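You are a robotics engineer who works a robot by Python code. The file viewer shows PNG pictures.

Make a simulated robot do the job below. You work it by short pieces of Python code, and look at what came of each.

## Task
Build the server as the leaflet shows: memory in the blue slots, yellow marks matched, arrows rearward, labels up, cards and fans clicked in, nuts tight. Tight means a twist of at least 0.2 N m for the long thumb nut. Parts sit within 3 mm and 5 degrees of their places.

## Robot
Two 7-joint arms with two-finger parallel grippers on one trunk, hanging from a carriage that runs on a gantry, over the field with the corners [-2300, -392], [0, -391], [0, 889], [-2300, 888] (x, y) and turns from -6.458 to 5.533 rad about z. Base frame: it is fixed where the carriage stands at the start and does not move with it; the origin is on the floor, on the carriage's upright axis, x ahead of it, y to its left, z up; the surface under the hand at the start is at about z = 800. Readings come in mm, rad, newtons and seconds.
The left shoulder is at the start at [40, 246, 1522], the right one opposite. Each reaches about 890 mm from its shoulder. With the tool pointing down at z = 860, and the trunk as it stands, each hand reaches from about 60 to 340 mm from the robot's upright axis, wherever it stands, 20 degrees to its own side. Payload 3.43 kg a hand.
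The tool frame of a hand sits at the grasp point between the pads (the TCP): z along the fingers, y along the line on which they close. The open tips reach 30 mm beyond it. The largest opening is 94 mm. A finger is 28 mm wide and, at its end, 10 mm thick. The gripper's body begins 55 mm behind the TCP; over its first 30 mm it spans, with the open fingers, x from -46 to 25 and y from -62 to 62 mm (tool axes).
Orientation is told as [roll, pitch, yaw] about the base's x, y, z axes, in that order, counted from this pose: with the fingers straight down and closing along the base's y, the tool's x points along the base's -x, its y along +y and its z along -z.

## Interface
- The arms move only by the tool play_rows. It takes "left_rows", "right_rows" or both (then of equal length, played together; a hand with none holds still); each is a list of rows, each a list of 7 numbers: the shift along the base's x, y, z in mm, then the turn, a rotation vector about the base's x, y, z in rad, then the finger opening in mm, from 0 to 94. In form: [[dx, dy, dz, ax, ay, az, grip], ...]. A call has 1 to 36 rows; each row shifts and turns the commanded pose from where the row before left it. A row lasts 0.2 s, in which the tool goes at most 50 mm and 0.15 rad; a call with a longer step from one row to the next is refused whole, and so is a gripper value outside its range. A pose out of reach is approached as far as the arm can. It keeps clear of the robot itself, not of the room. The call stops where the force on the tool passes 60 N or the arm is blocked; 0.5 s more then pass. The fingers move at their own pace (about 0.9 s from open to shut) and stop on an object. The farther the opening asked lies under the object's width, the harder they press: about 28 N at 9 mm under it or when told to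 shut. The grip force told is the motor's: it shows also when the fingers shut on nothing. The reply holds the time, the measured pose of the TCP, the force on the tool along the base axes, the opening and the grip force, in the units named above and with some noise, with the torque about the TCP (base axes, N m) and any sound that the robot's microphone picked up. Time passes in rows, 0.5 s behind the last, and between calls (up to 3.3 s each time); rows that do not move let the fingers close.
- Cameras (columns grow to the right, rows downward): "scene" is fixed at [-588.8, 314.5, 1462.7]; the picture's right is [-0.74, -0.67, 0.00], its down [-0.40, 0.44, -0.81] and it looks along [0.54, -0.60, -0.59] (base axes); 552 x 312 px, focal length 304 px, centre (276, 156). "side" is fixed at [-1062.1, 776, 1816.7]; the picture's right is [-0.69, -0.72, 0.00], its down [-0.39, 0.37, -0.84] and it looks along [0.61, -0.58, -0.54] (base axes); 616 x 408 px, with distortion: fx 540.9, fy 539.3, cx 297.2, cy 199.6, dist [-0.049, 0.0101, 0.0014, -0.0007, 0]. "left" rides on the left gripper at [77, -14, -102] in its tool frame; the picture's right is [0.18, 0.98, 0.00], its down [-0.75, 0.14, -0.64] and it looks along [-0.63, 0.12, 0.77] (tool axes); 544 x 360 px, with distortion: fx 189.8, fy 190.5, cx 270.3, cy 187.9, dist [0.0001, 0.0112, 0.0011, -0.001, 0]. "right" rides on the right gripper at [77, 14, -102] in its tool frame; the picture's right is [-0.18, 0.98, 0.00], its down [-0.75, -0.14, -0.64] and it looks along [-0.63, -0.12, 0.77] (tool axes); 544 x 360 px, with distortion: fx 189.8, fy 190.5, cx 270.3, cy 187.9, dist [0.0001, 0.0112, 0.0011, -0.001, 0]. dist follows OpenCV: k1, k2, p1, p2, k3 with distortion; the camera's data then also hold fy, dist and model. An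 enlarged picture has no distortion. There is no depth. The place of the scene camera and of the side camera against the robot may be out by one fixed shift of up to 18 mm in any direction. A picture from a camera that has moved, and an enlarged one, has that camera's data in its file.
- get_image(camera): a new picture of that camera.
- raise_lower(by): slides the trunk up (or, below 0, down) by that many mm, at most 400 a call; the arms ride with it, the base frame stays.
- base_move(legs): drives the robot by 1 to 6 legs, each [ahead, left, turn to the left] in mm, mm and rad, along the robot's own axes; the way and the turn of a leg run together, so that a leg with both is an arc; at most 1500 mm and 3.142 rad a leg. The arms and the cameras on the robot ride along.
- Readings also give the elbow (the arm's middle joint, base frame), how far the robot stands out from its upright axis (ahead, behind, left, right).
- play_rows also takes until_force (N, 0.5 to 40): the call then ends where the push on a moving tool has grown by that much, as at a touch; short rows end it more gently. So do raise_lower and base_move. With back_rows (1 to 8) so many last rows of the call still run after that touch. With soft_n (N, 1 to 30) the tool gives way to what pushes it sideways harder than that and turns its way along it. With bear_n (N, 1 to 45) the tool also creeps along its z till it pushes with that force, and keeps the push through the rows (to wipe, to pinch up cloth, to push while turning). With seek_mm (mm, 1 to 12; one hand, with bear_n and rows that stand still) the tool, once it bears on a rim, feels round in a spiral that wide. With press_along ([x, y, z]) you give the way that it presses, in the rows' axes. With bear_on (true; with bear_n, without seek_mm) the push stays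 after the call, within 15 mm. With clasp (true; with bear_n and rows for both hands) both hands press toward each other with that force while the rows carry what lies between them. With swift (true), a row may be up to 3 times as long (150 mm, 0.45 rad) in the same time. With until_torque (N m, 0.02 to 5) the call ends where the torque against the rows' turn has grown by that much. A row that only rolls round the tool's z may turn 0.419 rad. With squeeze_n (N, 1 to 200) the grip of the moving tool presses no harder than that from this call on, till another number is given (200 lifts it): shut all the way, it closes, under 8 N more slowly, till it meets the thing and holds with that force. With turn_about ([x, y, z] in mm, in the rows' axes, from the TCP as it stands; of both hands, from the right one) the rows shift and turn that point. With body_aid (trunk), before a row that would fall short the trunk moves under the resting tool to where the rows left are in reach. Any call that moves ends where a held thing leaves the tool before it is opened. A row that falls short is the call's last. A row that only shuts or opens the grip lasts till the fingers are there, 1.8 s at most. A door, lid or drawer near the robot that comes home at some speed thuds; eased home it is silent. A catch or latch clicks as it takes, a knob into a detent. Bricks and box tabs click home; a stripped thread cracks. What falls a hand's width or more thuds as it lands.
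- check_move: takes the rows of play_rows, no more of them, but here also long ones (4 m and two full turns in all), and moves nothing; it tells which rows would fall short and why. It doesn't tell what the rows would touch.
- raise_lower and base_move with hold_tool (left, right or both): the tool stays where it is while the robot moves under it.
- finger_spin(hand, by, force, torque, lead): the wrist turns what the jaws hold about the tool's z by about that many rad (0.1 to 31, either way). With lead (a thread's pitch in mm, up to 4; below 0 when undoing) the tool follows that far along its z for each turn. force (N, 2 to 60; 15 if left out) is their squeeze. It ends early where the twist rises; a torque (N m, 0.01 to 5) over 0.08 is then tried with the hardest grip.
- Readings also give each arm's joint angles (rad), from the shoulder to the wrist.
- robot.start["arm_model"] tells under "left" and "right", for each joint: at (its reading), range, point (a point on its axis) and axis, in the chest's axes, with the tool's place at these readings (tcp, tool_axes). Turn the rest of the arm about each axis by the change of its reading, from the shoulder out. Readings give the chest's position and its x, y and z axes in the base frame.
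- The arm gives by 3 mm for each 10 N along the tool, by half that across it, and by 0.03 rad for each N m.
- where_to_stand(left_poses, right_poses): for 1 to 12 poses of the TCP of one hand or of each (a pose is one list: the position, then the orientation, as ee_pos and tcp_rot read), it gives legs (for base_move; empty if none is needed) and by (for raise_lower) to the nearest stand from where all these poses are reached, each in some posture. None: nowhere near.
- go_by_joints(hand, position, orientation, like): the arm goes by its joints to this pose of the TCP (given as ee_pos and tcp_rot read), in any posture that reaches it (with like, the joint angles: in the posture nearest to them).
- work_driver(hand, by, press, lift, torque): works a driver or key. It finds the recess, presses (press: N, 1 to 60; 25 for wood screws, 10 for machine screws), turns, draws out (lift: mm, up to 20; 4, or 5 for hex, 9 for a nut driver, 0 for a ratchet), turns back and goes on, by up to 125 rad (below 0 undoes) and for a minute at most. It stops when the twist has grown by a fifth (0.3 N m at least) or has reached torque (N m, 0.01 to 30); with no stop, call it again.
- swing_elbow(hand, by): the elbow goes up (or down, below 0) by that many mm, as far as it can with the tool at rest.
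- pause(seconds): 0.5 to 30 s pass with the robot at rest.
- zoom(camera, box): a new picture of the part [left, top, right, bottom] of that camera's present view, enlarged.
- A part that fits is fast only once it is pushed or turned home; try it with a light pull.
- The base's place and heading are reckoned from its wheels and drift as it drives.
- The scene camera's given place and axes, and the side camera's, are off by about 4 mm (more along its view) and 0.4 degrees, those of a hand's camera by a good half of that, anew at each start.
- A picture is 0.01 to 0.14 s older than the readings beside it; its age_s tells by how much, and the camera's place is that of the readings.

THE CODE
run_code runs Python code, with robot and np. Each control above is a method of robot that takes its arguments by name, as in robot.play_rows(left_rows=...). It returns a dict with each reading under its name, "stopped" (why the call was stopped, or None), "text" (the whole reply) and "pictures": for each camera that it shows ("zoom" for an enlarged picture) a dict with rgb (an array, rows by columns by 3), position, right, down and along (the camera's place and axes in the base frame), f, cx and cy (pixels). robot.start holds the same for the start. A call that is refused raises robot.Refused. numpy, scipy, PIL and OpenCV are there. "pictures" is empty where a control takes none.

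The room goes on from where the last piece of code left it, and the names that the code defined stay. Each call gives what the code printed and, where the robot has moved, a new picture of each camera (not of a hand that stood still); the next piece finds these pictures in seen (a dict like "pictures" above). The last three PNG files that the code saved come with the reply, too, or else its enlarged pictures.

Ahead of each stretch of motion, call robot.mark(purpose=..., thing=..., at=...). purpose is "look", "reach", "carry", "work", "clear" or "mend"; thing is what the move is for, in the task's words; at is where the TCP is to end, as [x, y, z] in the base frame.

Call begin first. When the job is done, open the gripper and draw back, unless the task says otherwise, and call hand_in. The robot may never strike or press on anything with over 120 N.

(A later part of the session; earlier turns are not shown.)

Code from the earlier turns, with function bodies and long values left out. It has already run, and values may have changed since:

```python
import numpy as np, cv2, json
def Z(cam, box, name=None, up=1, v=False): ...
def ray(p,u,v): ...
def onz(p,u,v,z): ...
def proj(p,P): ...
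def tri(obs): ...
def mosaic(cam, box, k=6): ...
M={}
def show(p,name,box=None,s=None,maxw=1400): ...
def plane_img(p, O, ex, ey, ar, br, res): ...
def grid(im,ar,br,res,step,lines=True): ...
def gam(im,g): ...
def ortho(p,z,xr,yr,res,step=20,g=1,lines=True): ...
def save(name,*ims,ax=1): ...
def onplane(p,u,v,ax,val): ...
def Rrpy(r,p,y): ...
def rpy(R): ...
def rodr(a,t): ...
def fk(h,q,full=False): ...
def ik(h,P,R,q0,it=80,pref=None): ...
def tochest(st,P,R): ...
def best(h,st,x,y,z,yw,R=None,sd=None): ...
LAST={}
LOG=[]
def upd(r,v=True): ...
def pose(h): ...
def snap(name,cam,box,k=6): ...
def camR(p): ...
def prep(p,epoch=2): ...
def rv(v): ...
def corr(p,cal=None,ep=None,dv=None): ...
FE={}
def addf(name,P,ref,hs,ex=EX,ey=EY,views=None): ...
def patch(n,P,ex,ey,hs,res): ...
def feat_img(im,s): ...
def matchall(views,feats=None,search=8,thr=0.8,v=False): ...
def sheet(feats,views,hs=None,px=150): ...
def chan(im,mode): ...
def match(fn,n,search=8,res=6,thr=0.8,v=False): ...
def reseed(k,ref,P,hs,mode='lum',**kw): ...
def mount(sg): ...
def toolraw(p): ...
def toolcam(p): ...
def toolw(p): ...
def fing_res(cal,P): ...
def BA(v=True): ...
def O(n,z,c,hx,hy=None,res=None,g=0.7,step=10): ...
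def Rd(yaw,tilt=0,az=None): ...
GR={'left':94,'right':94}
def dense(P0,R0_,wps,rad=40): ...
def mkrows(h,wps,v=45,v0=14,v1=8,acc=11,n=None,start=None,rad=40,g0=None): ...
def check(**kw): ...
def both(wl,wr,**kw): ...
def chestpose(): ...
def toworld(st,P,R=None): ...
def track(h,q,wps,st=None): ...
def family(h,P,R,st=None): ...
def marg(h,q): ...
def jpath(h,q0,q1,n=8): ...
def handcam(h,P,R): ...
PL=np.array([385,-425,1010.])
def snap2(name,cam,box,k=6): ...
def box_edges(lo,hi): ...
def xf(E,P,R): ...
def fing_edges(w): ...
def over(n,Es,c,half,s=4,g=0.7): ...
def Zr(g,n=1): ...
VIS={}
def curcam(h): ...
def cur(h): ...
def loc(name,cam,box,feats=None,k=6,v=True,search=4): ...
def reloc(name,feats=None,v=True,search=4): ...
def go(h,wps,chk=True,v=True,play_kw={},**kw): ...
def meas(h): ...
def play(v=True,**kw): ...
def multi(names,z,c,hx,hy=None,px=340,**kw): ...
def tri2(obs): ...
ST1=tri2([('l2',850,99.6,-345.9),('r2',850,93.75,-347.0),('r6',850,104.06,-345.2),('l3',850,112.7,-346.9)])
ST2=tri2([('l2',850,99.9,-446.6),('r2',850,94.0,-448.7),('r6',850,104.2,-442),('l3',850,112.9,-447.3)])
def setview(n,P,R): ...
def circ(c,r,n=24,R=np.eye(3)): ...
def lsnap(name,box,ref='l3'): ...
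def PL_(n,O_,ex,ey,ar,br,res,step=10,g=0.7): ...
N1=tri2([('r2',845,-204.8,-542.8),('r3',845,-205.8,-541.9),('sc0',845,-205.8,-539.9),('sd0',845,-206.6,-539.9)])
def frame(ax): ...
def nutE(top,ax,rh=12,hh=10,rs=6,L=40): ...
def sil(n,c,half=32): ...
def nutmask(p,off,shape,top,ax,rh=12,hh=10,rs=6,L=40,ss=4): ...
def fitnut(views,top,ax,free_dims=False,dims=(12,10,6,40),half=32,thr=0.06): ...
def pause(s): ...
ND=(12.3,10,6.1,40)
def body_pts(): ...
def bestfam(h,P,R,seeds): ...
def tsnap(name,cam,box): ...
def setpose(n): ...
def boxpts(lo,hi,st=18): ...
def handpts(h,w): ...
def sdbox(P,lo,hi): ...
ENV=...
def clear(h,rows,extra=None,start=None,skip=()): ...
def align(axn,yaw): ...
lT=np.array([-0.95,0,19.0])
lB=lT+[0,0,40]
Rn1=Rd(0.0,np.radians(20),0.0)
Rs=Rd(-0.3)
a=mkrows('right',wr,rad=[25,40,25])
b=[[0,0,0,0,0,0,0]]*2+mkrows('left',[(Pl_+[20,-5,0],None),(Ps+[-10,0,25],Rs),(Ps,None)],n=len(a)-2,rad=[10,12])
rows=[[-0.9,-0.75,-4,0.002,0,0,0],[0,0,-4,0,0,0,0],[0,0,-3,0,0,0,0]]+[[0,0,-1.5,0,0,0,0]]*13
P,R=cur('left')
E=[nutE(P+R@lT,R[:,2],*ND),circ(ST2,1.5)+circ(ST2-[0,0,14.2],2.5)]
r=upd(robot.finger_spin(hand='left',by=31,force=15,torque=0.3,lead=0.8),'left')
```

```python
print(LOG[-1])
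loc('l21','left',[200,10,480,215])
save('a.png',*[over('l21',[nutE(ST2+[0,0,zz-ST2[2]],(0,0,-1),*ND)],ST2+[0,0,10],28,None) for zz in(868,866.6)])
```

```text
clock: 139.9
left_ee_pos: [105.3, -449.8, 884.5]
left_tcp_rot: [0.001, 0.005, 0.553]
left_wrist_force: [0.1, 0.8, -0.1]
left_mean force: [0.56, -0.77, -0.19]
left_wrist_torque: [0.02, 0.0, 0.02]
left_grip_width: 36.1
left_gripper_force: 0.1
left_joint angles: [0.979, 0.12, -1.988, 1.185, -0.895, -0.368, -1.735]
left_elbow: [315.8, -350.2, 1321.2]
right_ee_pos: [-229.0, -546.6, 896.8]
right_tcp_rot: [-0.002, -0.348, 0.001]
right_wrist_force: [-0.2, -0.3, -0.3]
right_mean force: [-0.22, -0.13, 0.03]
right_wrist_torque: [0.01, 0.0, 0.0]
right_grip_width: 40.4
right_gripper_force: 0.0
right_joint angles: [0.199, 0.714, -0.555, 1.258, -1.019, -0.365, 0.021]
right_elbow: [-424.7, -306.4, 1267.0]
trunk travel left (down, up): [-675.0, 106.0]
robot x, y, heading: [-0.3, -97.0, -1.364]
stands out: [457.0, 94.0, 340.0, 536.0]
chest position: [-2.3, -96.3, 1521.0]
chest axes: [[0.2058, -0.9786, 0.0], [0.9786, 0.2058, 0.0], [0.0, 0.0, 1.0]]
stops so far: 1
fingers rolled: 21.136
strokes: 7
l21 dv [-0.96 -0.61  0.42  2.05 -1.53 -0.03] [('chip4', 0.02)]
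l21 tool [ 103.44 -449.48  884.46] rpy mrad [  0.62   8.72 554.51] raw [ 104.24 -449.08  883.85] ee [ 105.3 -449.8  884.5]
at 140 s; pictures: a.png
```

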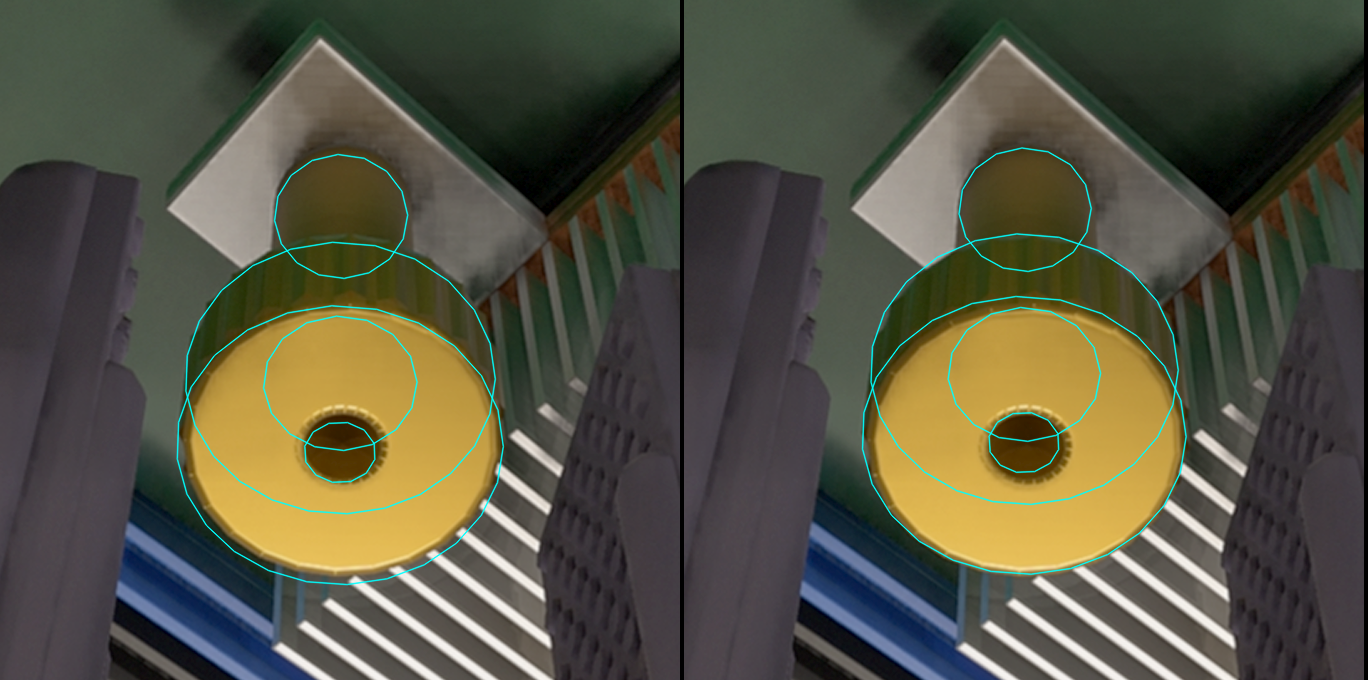

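```python
play(left_rows=[[0,-1.2,1.2,0,0,0,36]])
r=upd(robot.finger_spin(hand='left',by=9,force=15,torque=0.3,lead=0.8),'left'); GR['left']=r['left_grip_width']
print({k:v for k,v in r.items() if not k.startswith(('left','right','chest','pictures','text'))})
```

```text
t 140.3 stopped: None
  > left joints allow a turn about the tool's z of: [1.571, -6.283]
  > stops so far: 1
  left [ 105.2 -451.   886.2] rpy [0.002, 0.008, 0.556] F [-0.1, 0.5, 0.0] T [0.0, -0.02, -0.02] w 36.1 gf 0.2 
     q [0.983, 0.122, -1.986, 1.187, -0.897, -0.368, -1.735]
  est left [ 103.44 -450.68  885.66] [0.001, 0.009, 0.555] commanded (measured differs by [ 0.4 -0.1  0.9])
t 177.7 stopped: None
  > stops so far: 1
  > fingers rolled: 9.006
  > strokes: 4
  left [ 104.5 -452.1  883.8] rpy [0.015, 0.005, 0.98] F [-0.5, -0.3, -0.1] T [0.03, 0.01, 0.0] w 34.6 gf 0.2 
     q [0.908, 0.154, -1.848, 1.162, -0.944, -0.44, -1.415]
{'stopped': None, 'clock': 177.7, 'trunk travel left (down, up)': [-675.0, 106.0], 'robot x, y, heading': [-0.3, -97.0, -1.364], 'stands out': [465.0, 94.0, 347.0, 536.0], 'stops so far': 1, 'fingers rolled': 9.006, 'strokes': 4}
at 178 s; pictures: scene, left, side
```

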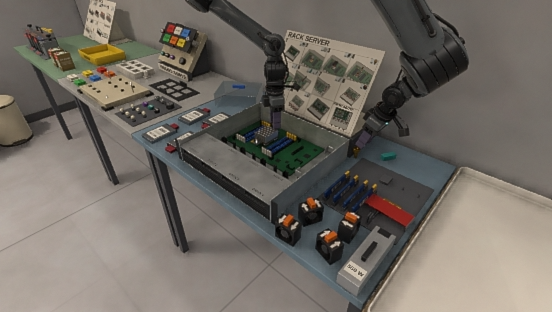

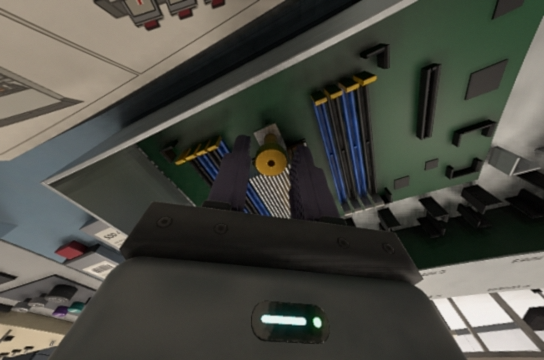

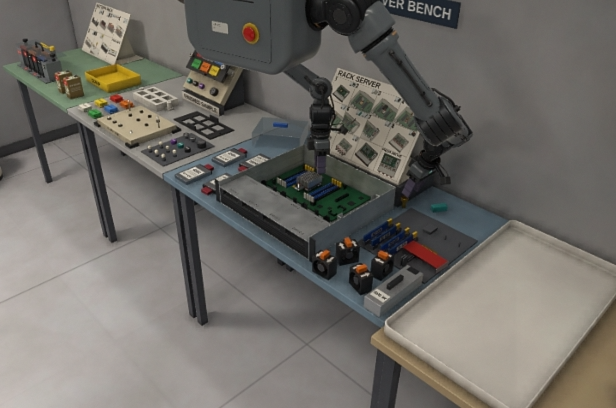

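```python
loc('l22','left',[200,10,500,215])
save('a.png',*[over('l22',[nutE(ST2+[0,0,zz-ST2[2]],(0,0,-1),*ND)],ST2+[0,0,10],28,None) for zz in(866.6,865.6)])
P,R=cur('left');print(R.T@(ST2+[0,0,25.8]-P))
```

```text
l22 dv [-0.88  0.5   0.23  1.91  1.69 -1.13] [('chip3', 0.08), ('chip4', 0.07)]
l22 tool [ 104.39 -451.04  884.65] rpy mrad [ 14.41   5.12 980.99] raw [ 105.37 -451.7   884.33] ee [ 104.5 -452.1  883.8]
[ 0.32  0.69 18.06]
at 178 s; pictures: a.png
```

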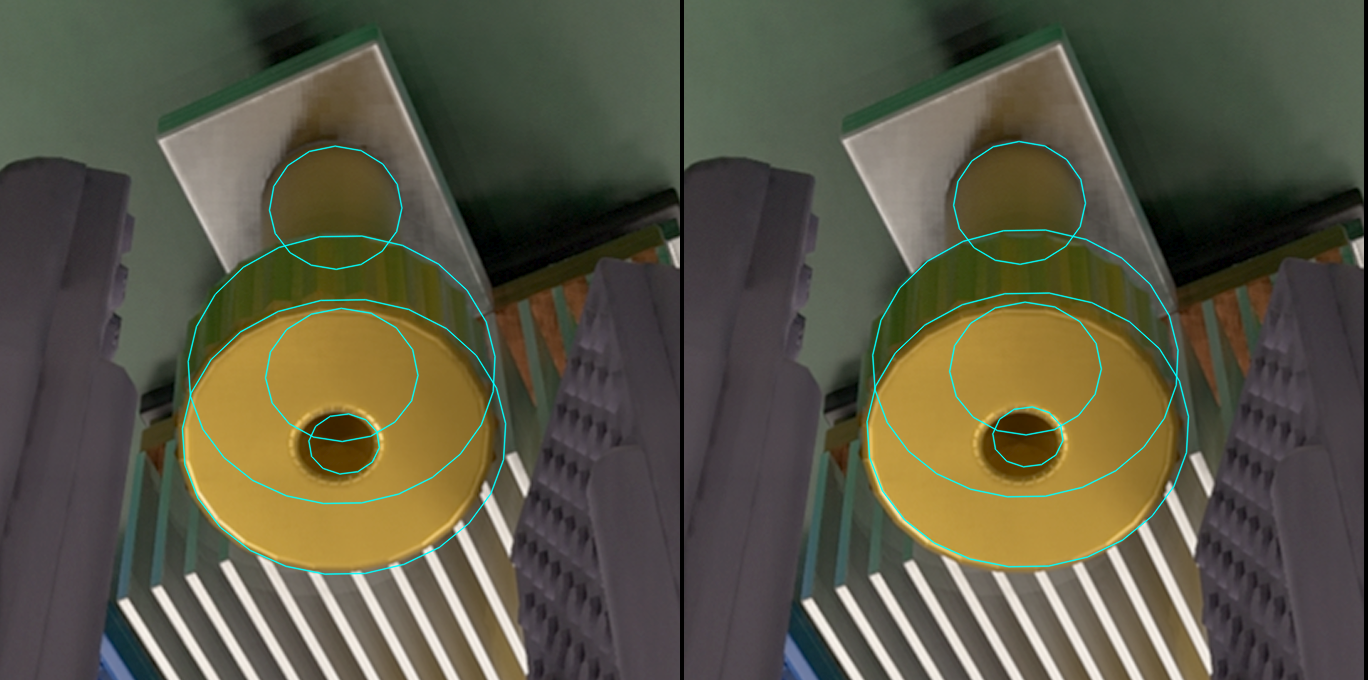

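```python
P,R=cur('left'); d=R@[0.3,0.9,0]
play(left_rows=[[d[0],d[1],0.8,0,0,0,34]]+Zr(0),squeeze_n=200)
ax_=cur('left')[1][:,2]
r=play(left_rows=[[0,0,-0.01,0,0,-0.06,0]]*24,until_torque=0.3)
```

```text
t 178.6 stopped: None
  > left joints allow a turn about the tool's z of: [2.094, -6.283]
  > stops so far: 1
  left [ 105.2 -451.2  884.7] rpy [0.009, 0.005, 0.979] F [0.2, -0.5, -0.3] T [-0.06, 0.01, 0.04] w 22.8 gf 27.8 
     q [0.908, 0.15, -1.848, 1.159, -0.944, -0.442, -1.415]
  est left [ 103.48 -450.78  885.45] [0.014, 0.005, 0.981] commanded (measured differs by [ 0.8 -0.1 -0.5])
t 181.2 stopped: stopped in row 8 (left hand): the torque grew by the amount asked; the commanded pose is now the measured one
  > left joints allow a turn about the tool's z of: [1.571, -6.283]
  > stops so far: 1
  > stopped in row 8 (left hand): the torque grew by the amount asked; the commanded pose is now the measured one
  left [ 103.4 -452.   883.9] rpy [0.007, 0.0, 0.553] F [1.2, -0.4, -0.4] T [-0.07, -0.02, -0.16] w 21.7 gf 27.9 
     q [0.974, 0.115, -1.976, 1.168, -0.906, -0.361, -1.747]
  est left [ 102.58 -451.03  885.37] [0.013, 0.0, 0.555] measured
at 181 s; pictures: scene, left, side
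```

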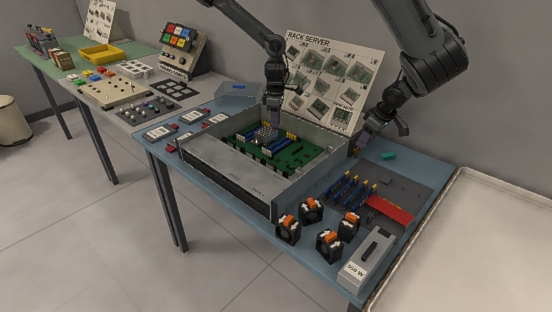

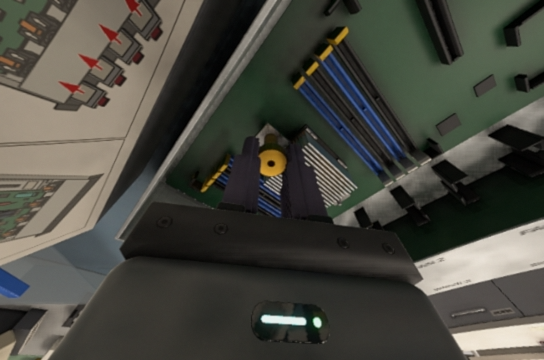

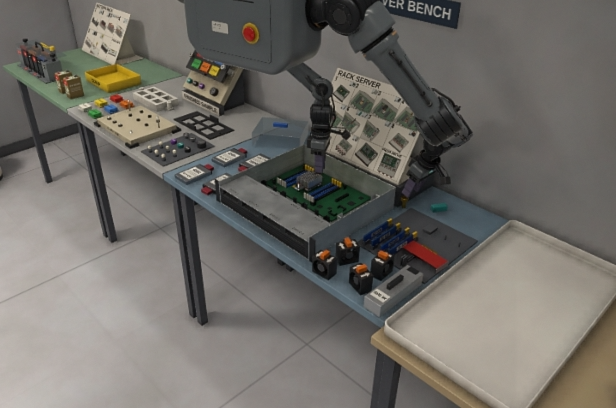

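```python
r=play(left_rows=[[0,0,0,0,0,-0.015,0]]*2+Zr(0,2))
print([l for l in r['text'].split('\n') if 'mean' in l or 'sound' in l])
```

```text
t 182.1 stopped: None
  > left joints allow a turn about the tool's z of: [1.571, -6.283]
  > stops so far: 1
  left [ 103.4 -452.   883.9] rpy [0.006, 0.002, 0.535] F [0.5, -0.3, 0.0] T [0.01, -0.04, 0.25] w 21.7 gf 28.2 
     q [0.977, 0.113, -1.981, 1.168, -0.906, -0.36, -1.761]
  est left [ 102.58 -451.03  885.37] [0.013, 0.0, 0.525] commanded (measured differs by [-0.4  0.1 -0.1])
['left_mean force: [-0.1, 0.25, 0.25]', 'right_mean force: [0.1, 0.21, 0.0]']
at 182 s; pictures: scene, side
```

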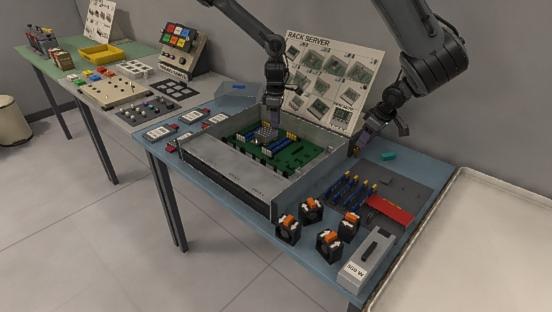

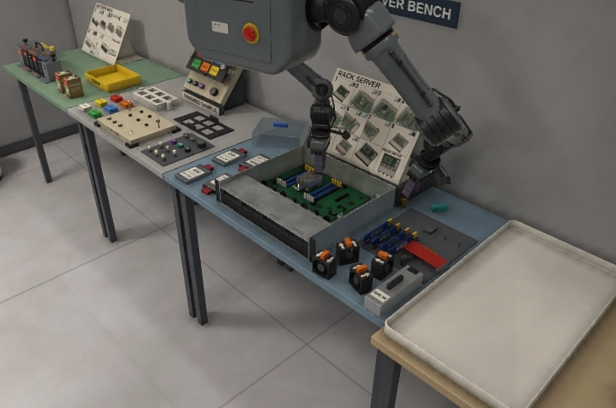

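```python
r=play(left_rows=[[0,0,0,0,0,-0.02,0]]*3+Zr(0,2))
```

```text
t 183.2 stopped: None
  > left joints allow a turn about the tool's z of: [1.571, -6.283]
  > stops so far: 1
  left [ 103.3 -452.   883.9] rpy [0.007, 0.003, 0.474] F [-0.4, 0.0, -0.5] T [-0.09, -0.05, 0.23] w 21.7 gf 28.0 
     q [0.986, 0.108, -2.0, 1.169, -0.899, -0.349, -1.808]
  est left [ 102.58 -451.03  885.37] [0.013, 0.0, 0.465] commanded (measured differs by [ 0.7  0.3 -0.3])
at 183 s; pictures: scene, left, side
```

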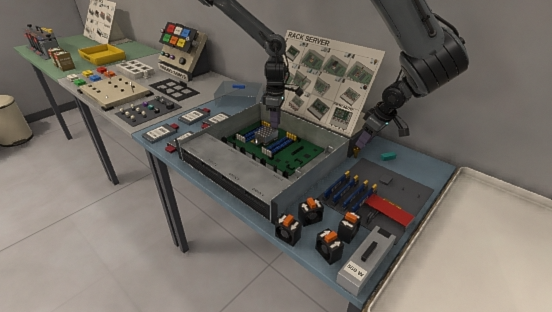

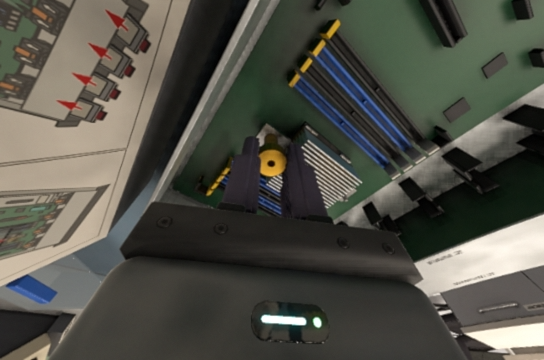

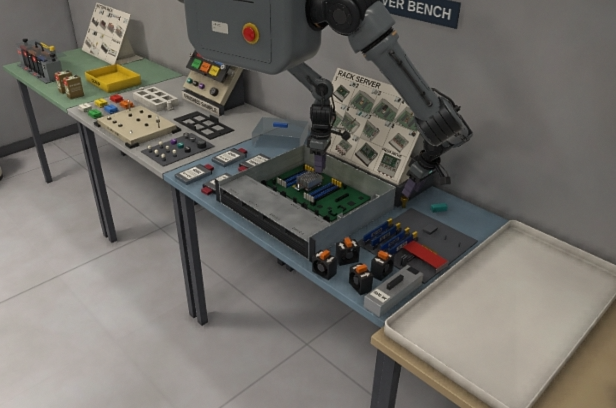

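```python
tsnap('l23','left',[225,120,316,180])
r=play(left_rows=[[0,0,0,0,0,-0.03,0]]*4+Zr(0,2),until_torque=0.2)
tsnap('l24','left',[225,120,316,180])
save('a.png',*[gam(plane_img(M[n],[0,0,19],[0,1,0],[1,0,0],(-16,16),(-16,22),20),0.6) for n in('l23T','l24T')])
```

```text
t 185.7 stopped: None
  > left joints allow a turn about the tool's z of: [1.396, -6.283]
  > stops so far: 1
  left [ 103.3 -452.   883.9] rpy [0.006, 0.001, 0.357] F [-0.3, 0.2, 0.1] T [-0.02, 0.01, 0.22] w 21.7 gf 28.8 
     q [1.005, 0.098, -2.037, 1.173, -0.885, -0.328, -1.899]
  est left [ 102.58 -451.03  885.37] [0.013, 0.0, 0.345] commanded (measured differs by [-0.9 -0.   0.7])
at 186 s; pictures: scene, left, side, a.png
```

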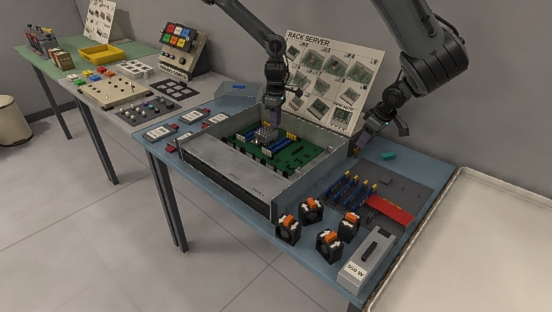

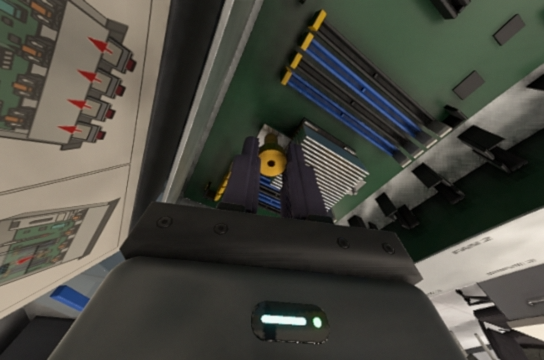

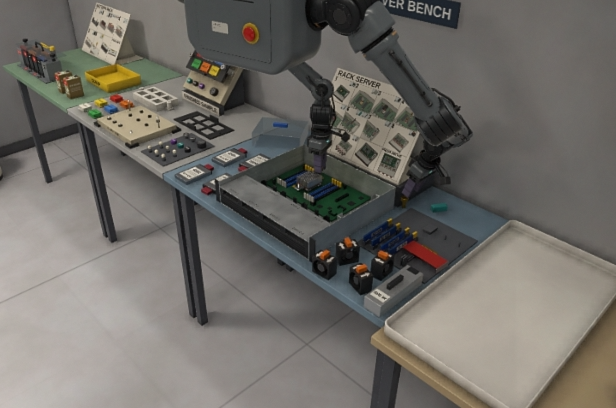

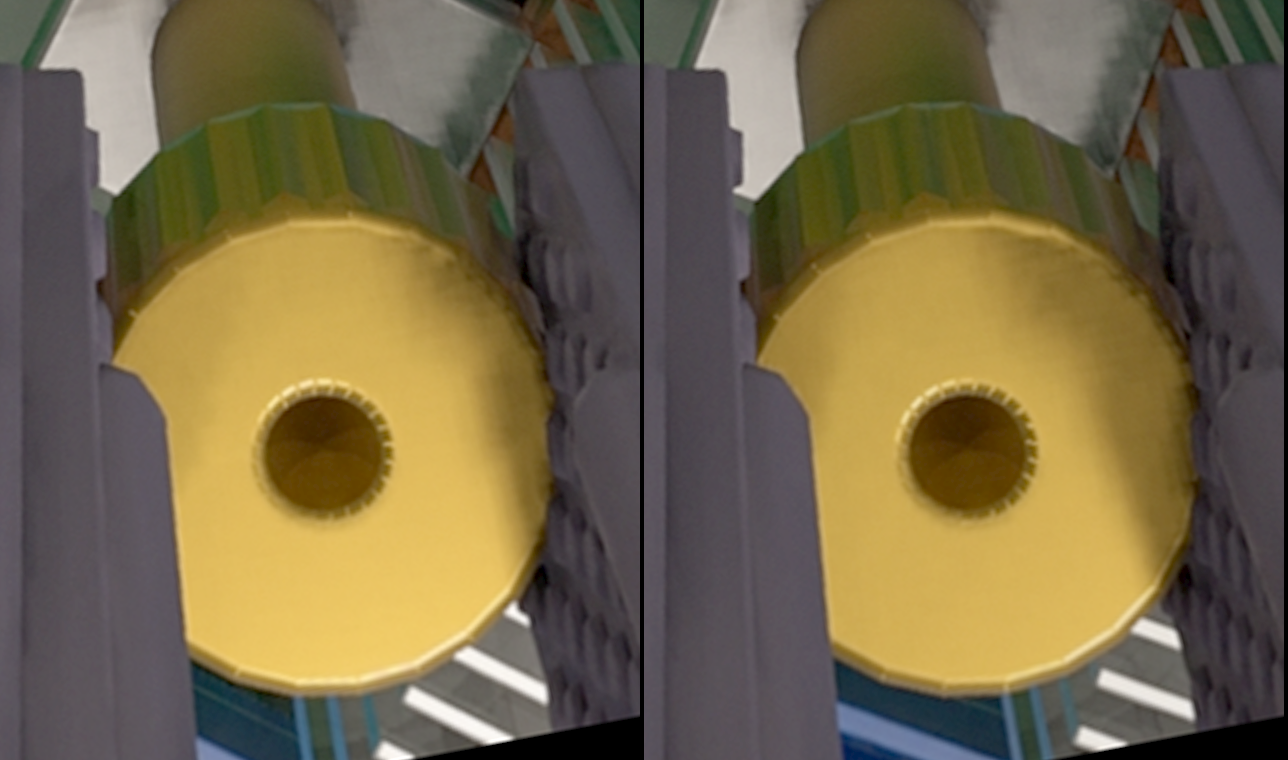

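```python
r=play(left_rows=[[0,0,-0.005,0,0,-0.04,0]]*15+Zr(0,2),until_torque=0.25)
tsnap('l25','left',[225,120,316,180])
save('a.png',*[gam(plane_img(M[n],[0,0,19],[0,1,0],[1,0,0],(-16,16),(-16,22),20),0.6) for n in('l24T','l25T')])
```

```text
t 187.8 stopped: stopped in row 5 (left hand): the torque grew by the amount asked; the commanded pose is now the measured one
  > left joints allow a turn about the tool's z of: [1.396, -6.283]
  > stops so far: 1
  > stopped in row 5 (left hand): the torque grew by the amount asked; the commanded pose is now the measured one
  left [ 103.2 -452.1  883.9] rpy [0.009, 0.004, 0.217] F [0.4, -0.6, -0.8] T [-0.03, -0.01, -0.06] w 21.7 gf 28.0 
     q [1.026, 0.086, -2.077, 1.176, -0.867, -0.298, -2.011]
  est left [ 102.64 -450.96  885.21] [0.016, 0.002, 0.203] measured
at 188 s; pictures: scene, left, side, a.png
```

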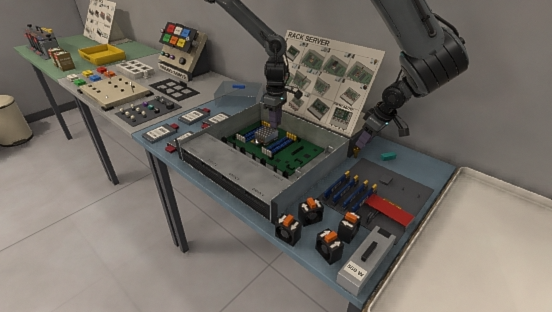

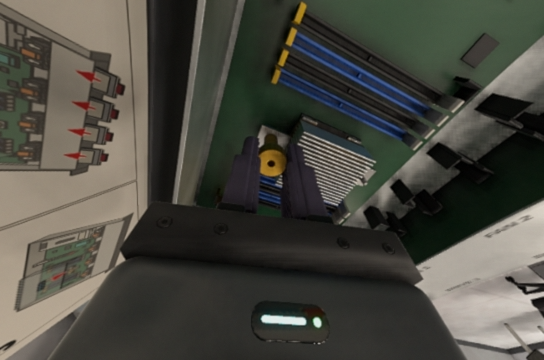

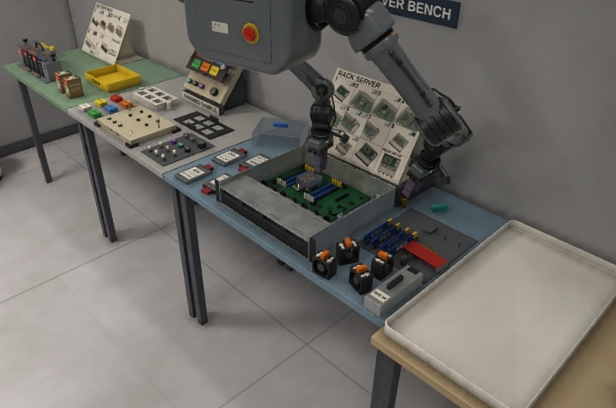

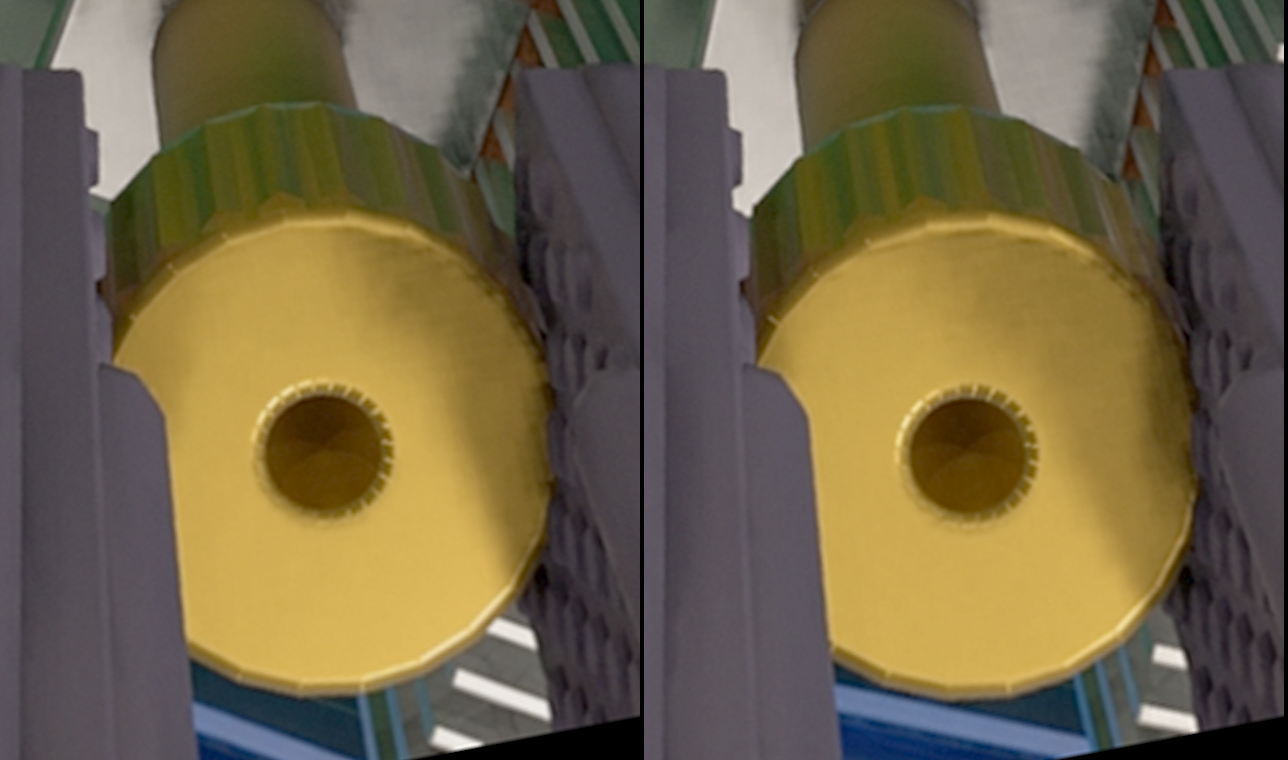

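```python
ENV['nutR']=((91,-463,826),(116,-438,868))
P,R=cur('left'); ql=np.array(LAST['left_joint angles'])
up=[((P[0],P[1]+15,985),None,36)]
q1=track('left',ql,up)[0]; qpark=np.array([-0.07,-0.026,0.208,1.778,-0.077,-1.707,-0.52])
jpath('left',q1,qpark,9)
wl=[((P[0],P[1],930),None,36),((150,-420,985),Rd(1.2)),((270,-420,990),Rd(2.9)),(PL,Rd(4.53),60)]
rows=mkrows('left',wl,v=47);print(len(rows),track('left',ql,wl)[:2]);clear('left',rows)
if len(rows)<=36: check(left_rows=rows)
snap2('r26','right',[220,80,330,190]); setview('r26',*meas('right')); snap2('sc26','scene',[325,115,417,175])
P,R=meas('right');E=[nutE(N1,(0,0,-1),*ND),xf(fing_edges(40.4),P,R),box_edges((-190.4,-600,802),(-150,-530,880))]
save('a.png',over('r26',E,N1,45,None),over('sc26',E,N1+[0,0,10],55,None))
```

```text
[ 103. -436.  985.] z-axis [-0.    0.01 -1.  ] elbow [ 351. -378. 1383.]
    [ -20. -464. 1031.] z-axis [-0.29 -0.15 -0.94] elbow [ 335. -361. 1343.]
    [ -89. -511. 1101.] z-axis [-0.47 -0.33 -0.82] elbow [ 320. -338. 1306.]
    [ -91. -571. 1165.] z-axis [-0.49 -0.51 -0.71] elbow [ 306. -310. 1273.]
    [ -33. -626. 1197.] z-axis [-0.37 -0.64 -0.67] elbow [ 294. -276. 1244.]
    [  69. -653. 1187.] z-axis [-0.2  -0.66 -0.73] elbow [ 282. -237. 1219.]
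    [ 188. -632. 1138.] z-axis [-0.03 -0.53 -0.84] elbow [ 270. -193. 1199.]
    [ 301. -553. 1070.] z-axis [ 0.04 -0.29 -0.96] elbow [ 258. -144. 1186.]
    [ 387. -425. 1008.] z-axis [-0.  0. -1.] elbow [ 246.  -92. 1181.]
35 (array([ 0.75,  0.92, -1.22,  1.66, -1.25, -0.49,  1.75]), array([1.86, 0.49, 0.49, 0.8 , 0.21, 1.45, 0.99]))
left clear: {'wallB': (33, 1), 'heatsink': (17, 1), 'nutR': (5, 1)}
check: every row is in reach
at 188 s; pictures: scene, side, a.png
```

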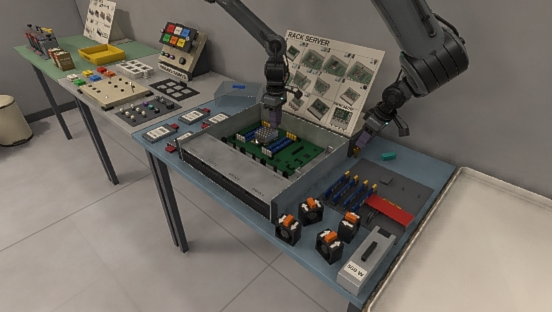

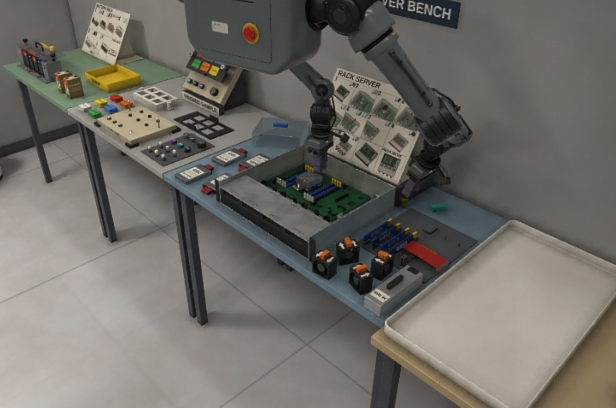

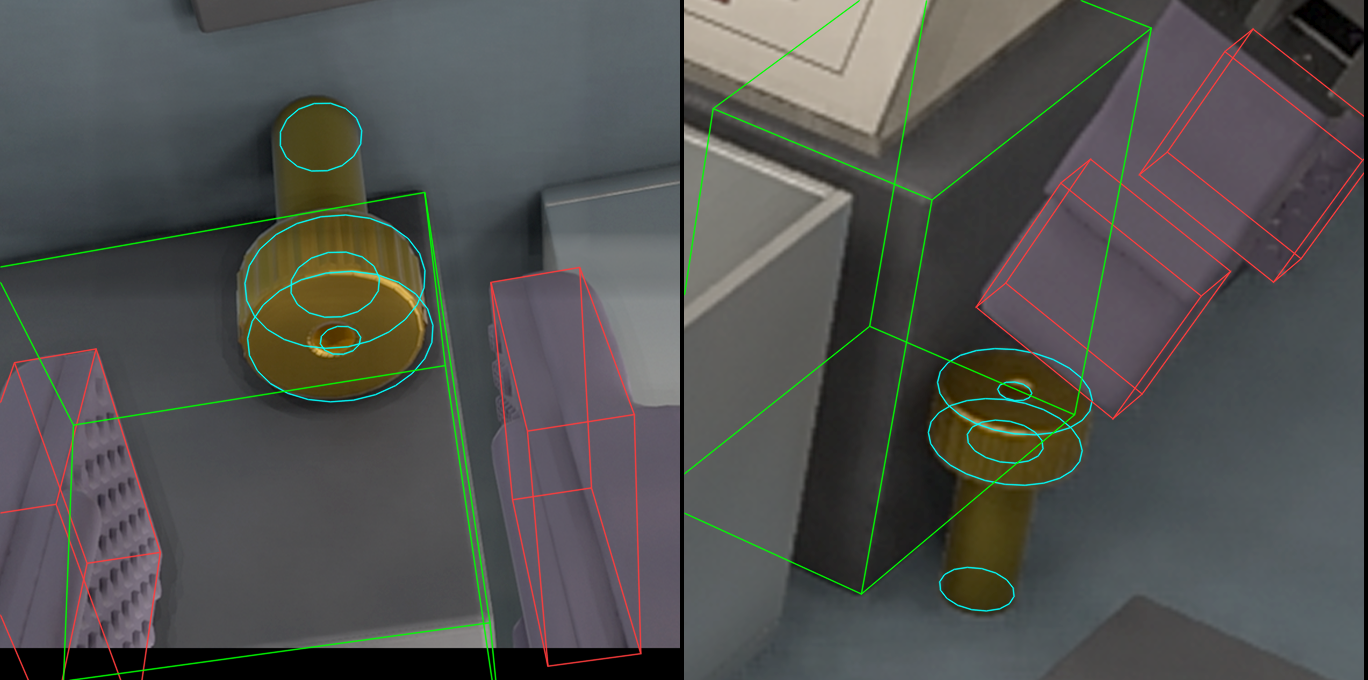

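```python
T=[(103,-347,860),(180,-470,830),(180,-330,830),(30,-399,830),(180,-257,830),(-130,-257,830),(-35,-420,820)]
for PL,yw in(((385,-365,1000),1.45),((385,-365,1000),1.7),((385,-340,1000),1.9)):
    print(yw,proj(handcam('left',PL,Rd(yw)),T).round().tolist())
PL=np.array([385,-350,1000.]);RL=Rd(1.8)
P,R=cur('left');wl=[((P[0],P[1],935),None,36),((170,-400,985),Rd(0.7)),(PL,RL,60)]
print(track('left',ql,wl)[:2]); b=mkrows('left',wl,rad=[25,40]);clear('left',b);c=check(left_rows=b)
if 'every row' in c['text']:
    robot.mark(purpose='clear',thing='long thumb nut (rear stud)',at=PL.tolist())
    play(left_rows=Zr(36)+b)
    P,R=meas('right');P=P+[0,0.6,0];VIS['right']=(LAST['clock'],(P,R))
    G1=N1+[-4.2,-0.2,-4.5]; Pn1=G1-Rn1@[0,0,24.5]
    robot.mark(purpose='reach',thing='second long thumb nut',at=Pn1.tolist())
    go('right',[(Pn1-Rn1[:,2]*18,Rn1,38),(Pn1,None)],v=5,v0=5,v1=3,acc=1,play_kw=dict(until_force=4))
    snap2('r27','right',[220,100,330,200]); setview('r27',*cur('right')); snap2('sc27','scene',[325,115,417,175])
    P,R=cur('right');E=[nutE(N1,(0,0,-1),*ND),xf(fing_edges(38),P,R),box_edges((-190.4,-600,802),(-150,-530,880))]
    save('a.png',over('r27',E,N1,45,None),over('sc27',E,N1+[0,0,10],55,None))
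```

```text
1.45 [[476.0, 138.0], [471.0, 12.0], [403.0, 137.0], [539.0, 94.0], [382.0, 175.0], [546.0, 184.0], [593.0, 78.0]]
1.7 [[435.0, 178.0], [454.0, 72.0], [379.0, 164.0], [485.0, 153.0], [354.0, 194.0], [473.0, 226.0], [520.0, 150.0]]
1.9 [[418.0, 191.0], [454.0, 94.0], [370.0, 170.0], [460.0, 176.0], [341.0, 197.0], [436.0, 242.0], [487.0, 179.0]]
(array([ 1.07,  1.08, -1.84,  1.89, -0.95, -0.43, -0.84]), array([1.84, 0.49, 0.49, 0.61, 0.39, 1.5 , 0.99]))
left clear: {'wallB': (33, 1), 'heatsink': (17, 1), 'nutR': (4, 1), 'leaflet': (44, 1)}
check: every row is in reach
t 192.2 stopped: None
  > left joints allow a turn about the tool's z of: [2.269, -3.84]
  > stops so far: 1
  left [ 386.2 -353.2 1000.7] rpy [-0.006, 0.006, 1.81] F [-0.3, 0.2, -0.1] T [-0.01, 0.0, 0.0] w 59.8 gf 0.0 
     q [1.07, 1.075, -1.831, 1.88, -0.944, -0.429, -0.838]
  est left [ 385. -350. 1000.] [0.0, 0.0, 1.8] commanded (measured differs by [ 0.4 -1.8  0.9])
t 194.4 stopped: None
  > right joints allow a turn about the tool's z of: [4.887, -4.014]
  > stops so far: 1
  right [-217.  -544.8  860.7] rpy [-0.002, -0.348, 0.003] F [0.4, 0.2, 0.0] T [0.01, 0.01, -0.01] w 38.0 gf 0.0 
     q [0.23, 0.637, -0.606, 1.117, -0.939, -0.349, -0.07]
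  est right [-216.43 -544.38  860.44] [-0.0, -0.349, -0.0] commanded (measured differs by [-0.3  0.7 -0.6])
at 194 s; pictures: scene, right, left, side, a.png
```

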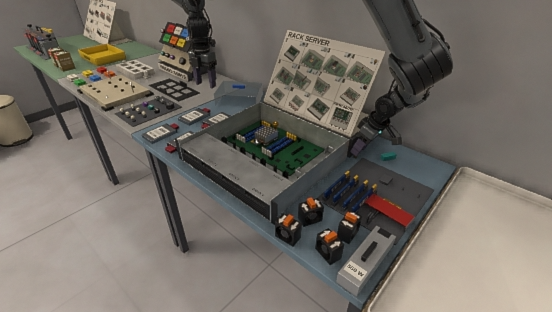

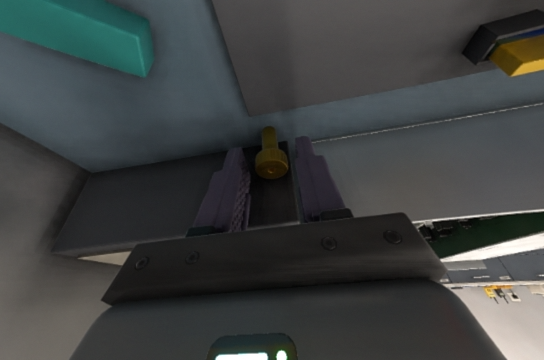

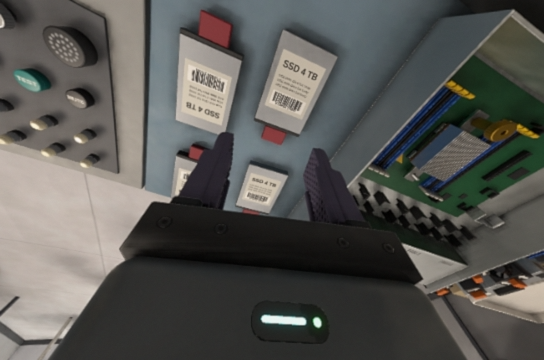

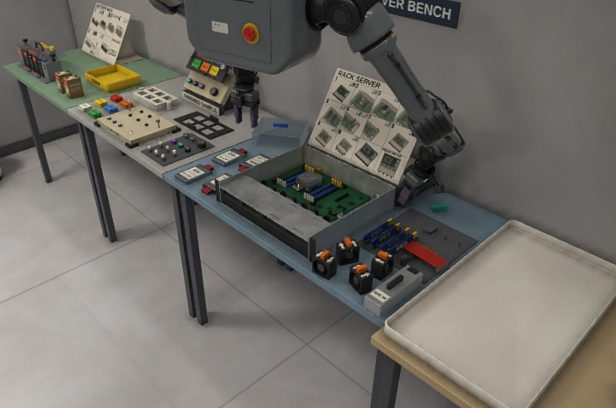

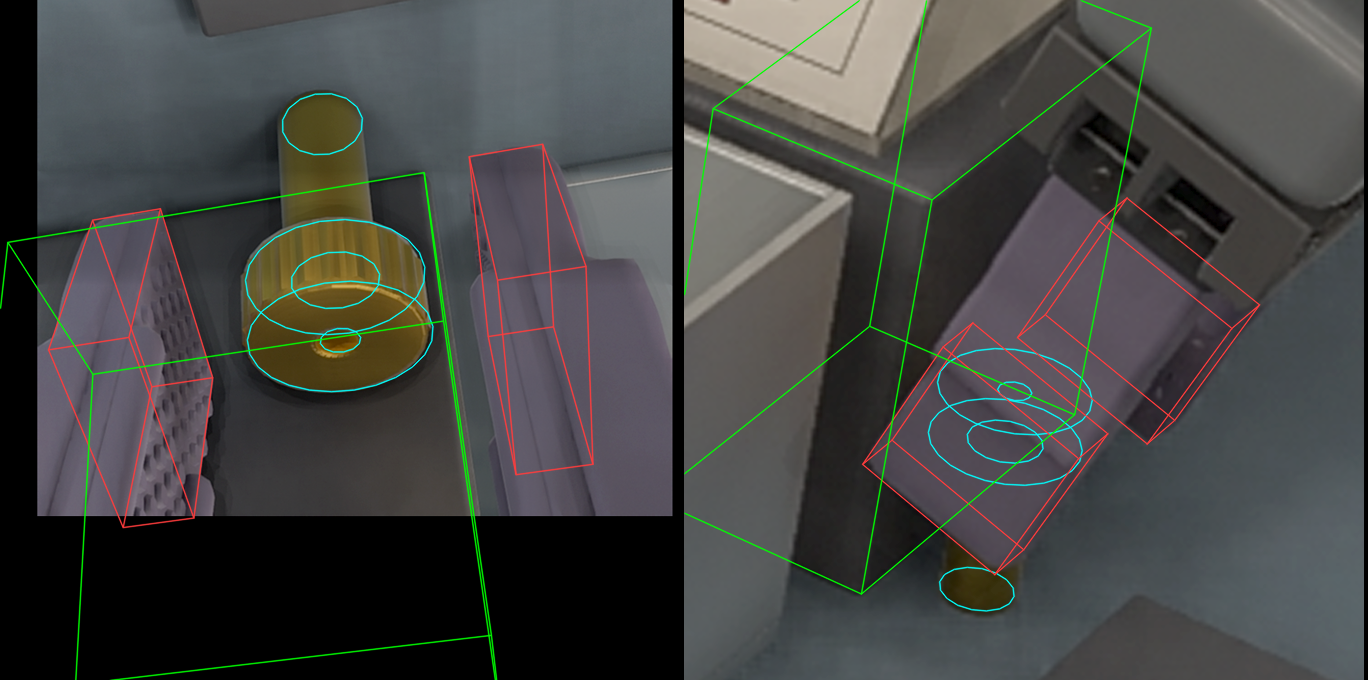

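```python
play(right_rows=Zr(0))
tsnap('r28','right',[220,100,330,200])
P,R=cur('right'); rT=R.T@(N1-P); rT[1]=0; rA=R.T@np.array([0,0,-1.]); rB=rT+rA*40
save('a.png',over('r28T',[nutE(rT,rA,*ND),fing_edges(LAST['right_grip_width'])],rT+rA*10,30,None))
Ps=ST1+[0,0,14]-Rn1@rB
wr=[(P+[-22,0,60],None),((-235,-480,985),None),((60,-355,985),None),(Ps+[0,0,22],None),(Ps,None)]
a=mkrows('right',wr,rad=[25,40,40,10]);clear('right',a,extra=rB+boxpts((-6,-6,-3),(6,6,0)));c=check(right_rows=a); print(track('right',LAST['right_joint angles'],wr)[:2])
if 'every row' in c['text'] and 21<LAST['right_grip_width']<26:
    robot.mark(purpose='carry',thing='second long thumb nut (front stud)',at=(Ps-[0,0,24]).tolist())
    play(right_rows=a)
    loc('r29','right',[90,0,470,215]); snap2('sc29','scene',[225,100,317,160])
    P,R=cur('right');E=[nutE(P+R@rT,R@rA,*ND),circ(ST1,1.5)+circ(ST1-[0,0,14.2],2.5)]
    save('b.png',over('r29',E,ST1+[0,0,15],35,None),over('sc29',E,ST1+[0,0,25],45,None))
    print(P+R@rB-ST1)
```

```text
t 195.4 stopped: None
  > right joints allow a turn about the tool's z of: [4.887, -4.014]
  > stops so far: 1
  right [-216.9 -544.7  860.6] rpy [-0.002, -0.348, 0.001] F [0.2, -0.6, 0.0] T [0.0, 0.04, -0.01] w 23.1 gf 28.4 
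     q [0.23, 0.637, -0.606, 1.117, -0.939, -0.349, -0.07]
  est right [-216.43 -544.38  860.44] [-0.0, -0.349, -0.0] commanded (measured differs by [ 0.1  0.1 -0.1])
right clear: {'table': (11, 1), 'stand': (8, 1), 'wallR': (20, 1), 'wallB': (19, 1), 'heatsink': (11, 16), 'leaflet': (24, 1)}
check: every row is in reach
(array([ 0.13,  0.31, -1.04,  1.59, -0.63, -0.93,  0.32]), array([1.11, 0.71, 1.53, 0.59, 0.34, 0.97, 2.42]))
t 199.0 stopped: None
  > right joints allow a turn about the tool's z of: [2.269, -4.712]
  > stops so far: 1
  right [  91.2 -345.5  912.2] rpy [-0.002, -0.348, 0.003] F [0.2, -0.3, -0.4] T [0.02, 0.03, -0.01] w 23.1 gf 28.2 
     q [0.127, 0.302, -1.031, 1.583, -0.632, -0.937, 0.312]
  est right [  90.57 -346.88  913.25] [-0.0, -0.349, -0.0] commanded (measured differs by [0.3 0.7 0.2])
r29 dv [ 0.55  0.54 -0.57 -0.61 -0.7   0.43] []
r29 tool [  90.7  -346.04  912.85] rpy mrad [  -1.35 -347.3     2.35] raw [  90.09 -346.59  913.33] ee [  91.2 -345.5  912.2]
[ 0.02  0.79 13.58]
at 199 s; pictures: scene, right, side, a.png, b.png
```

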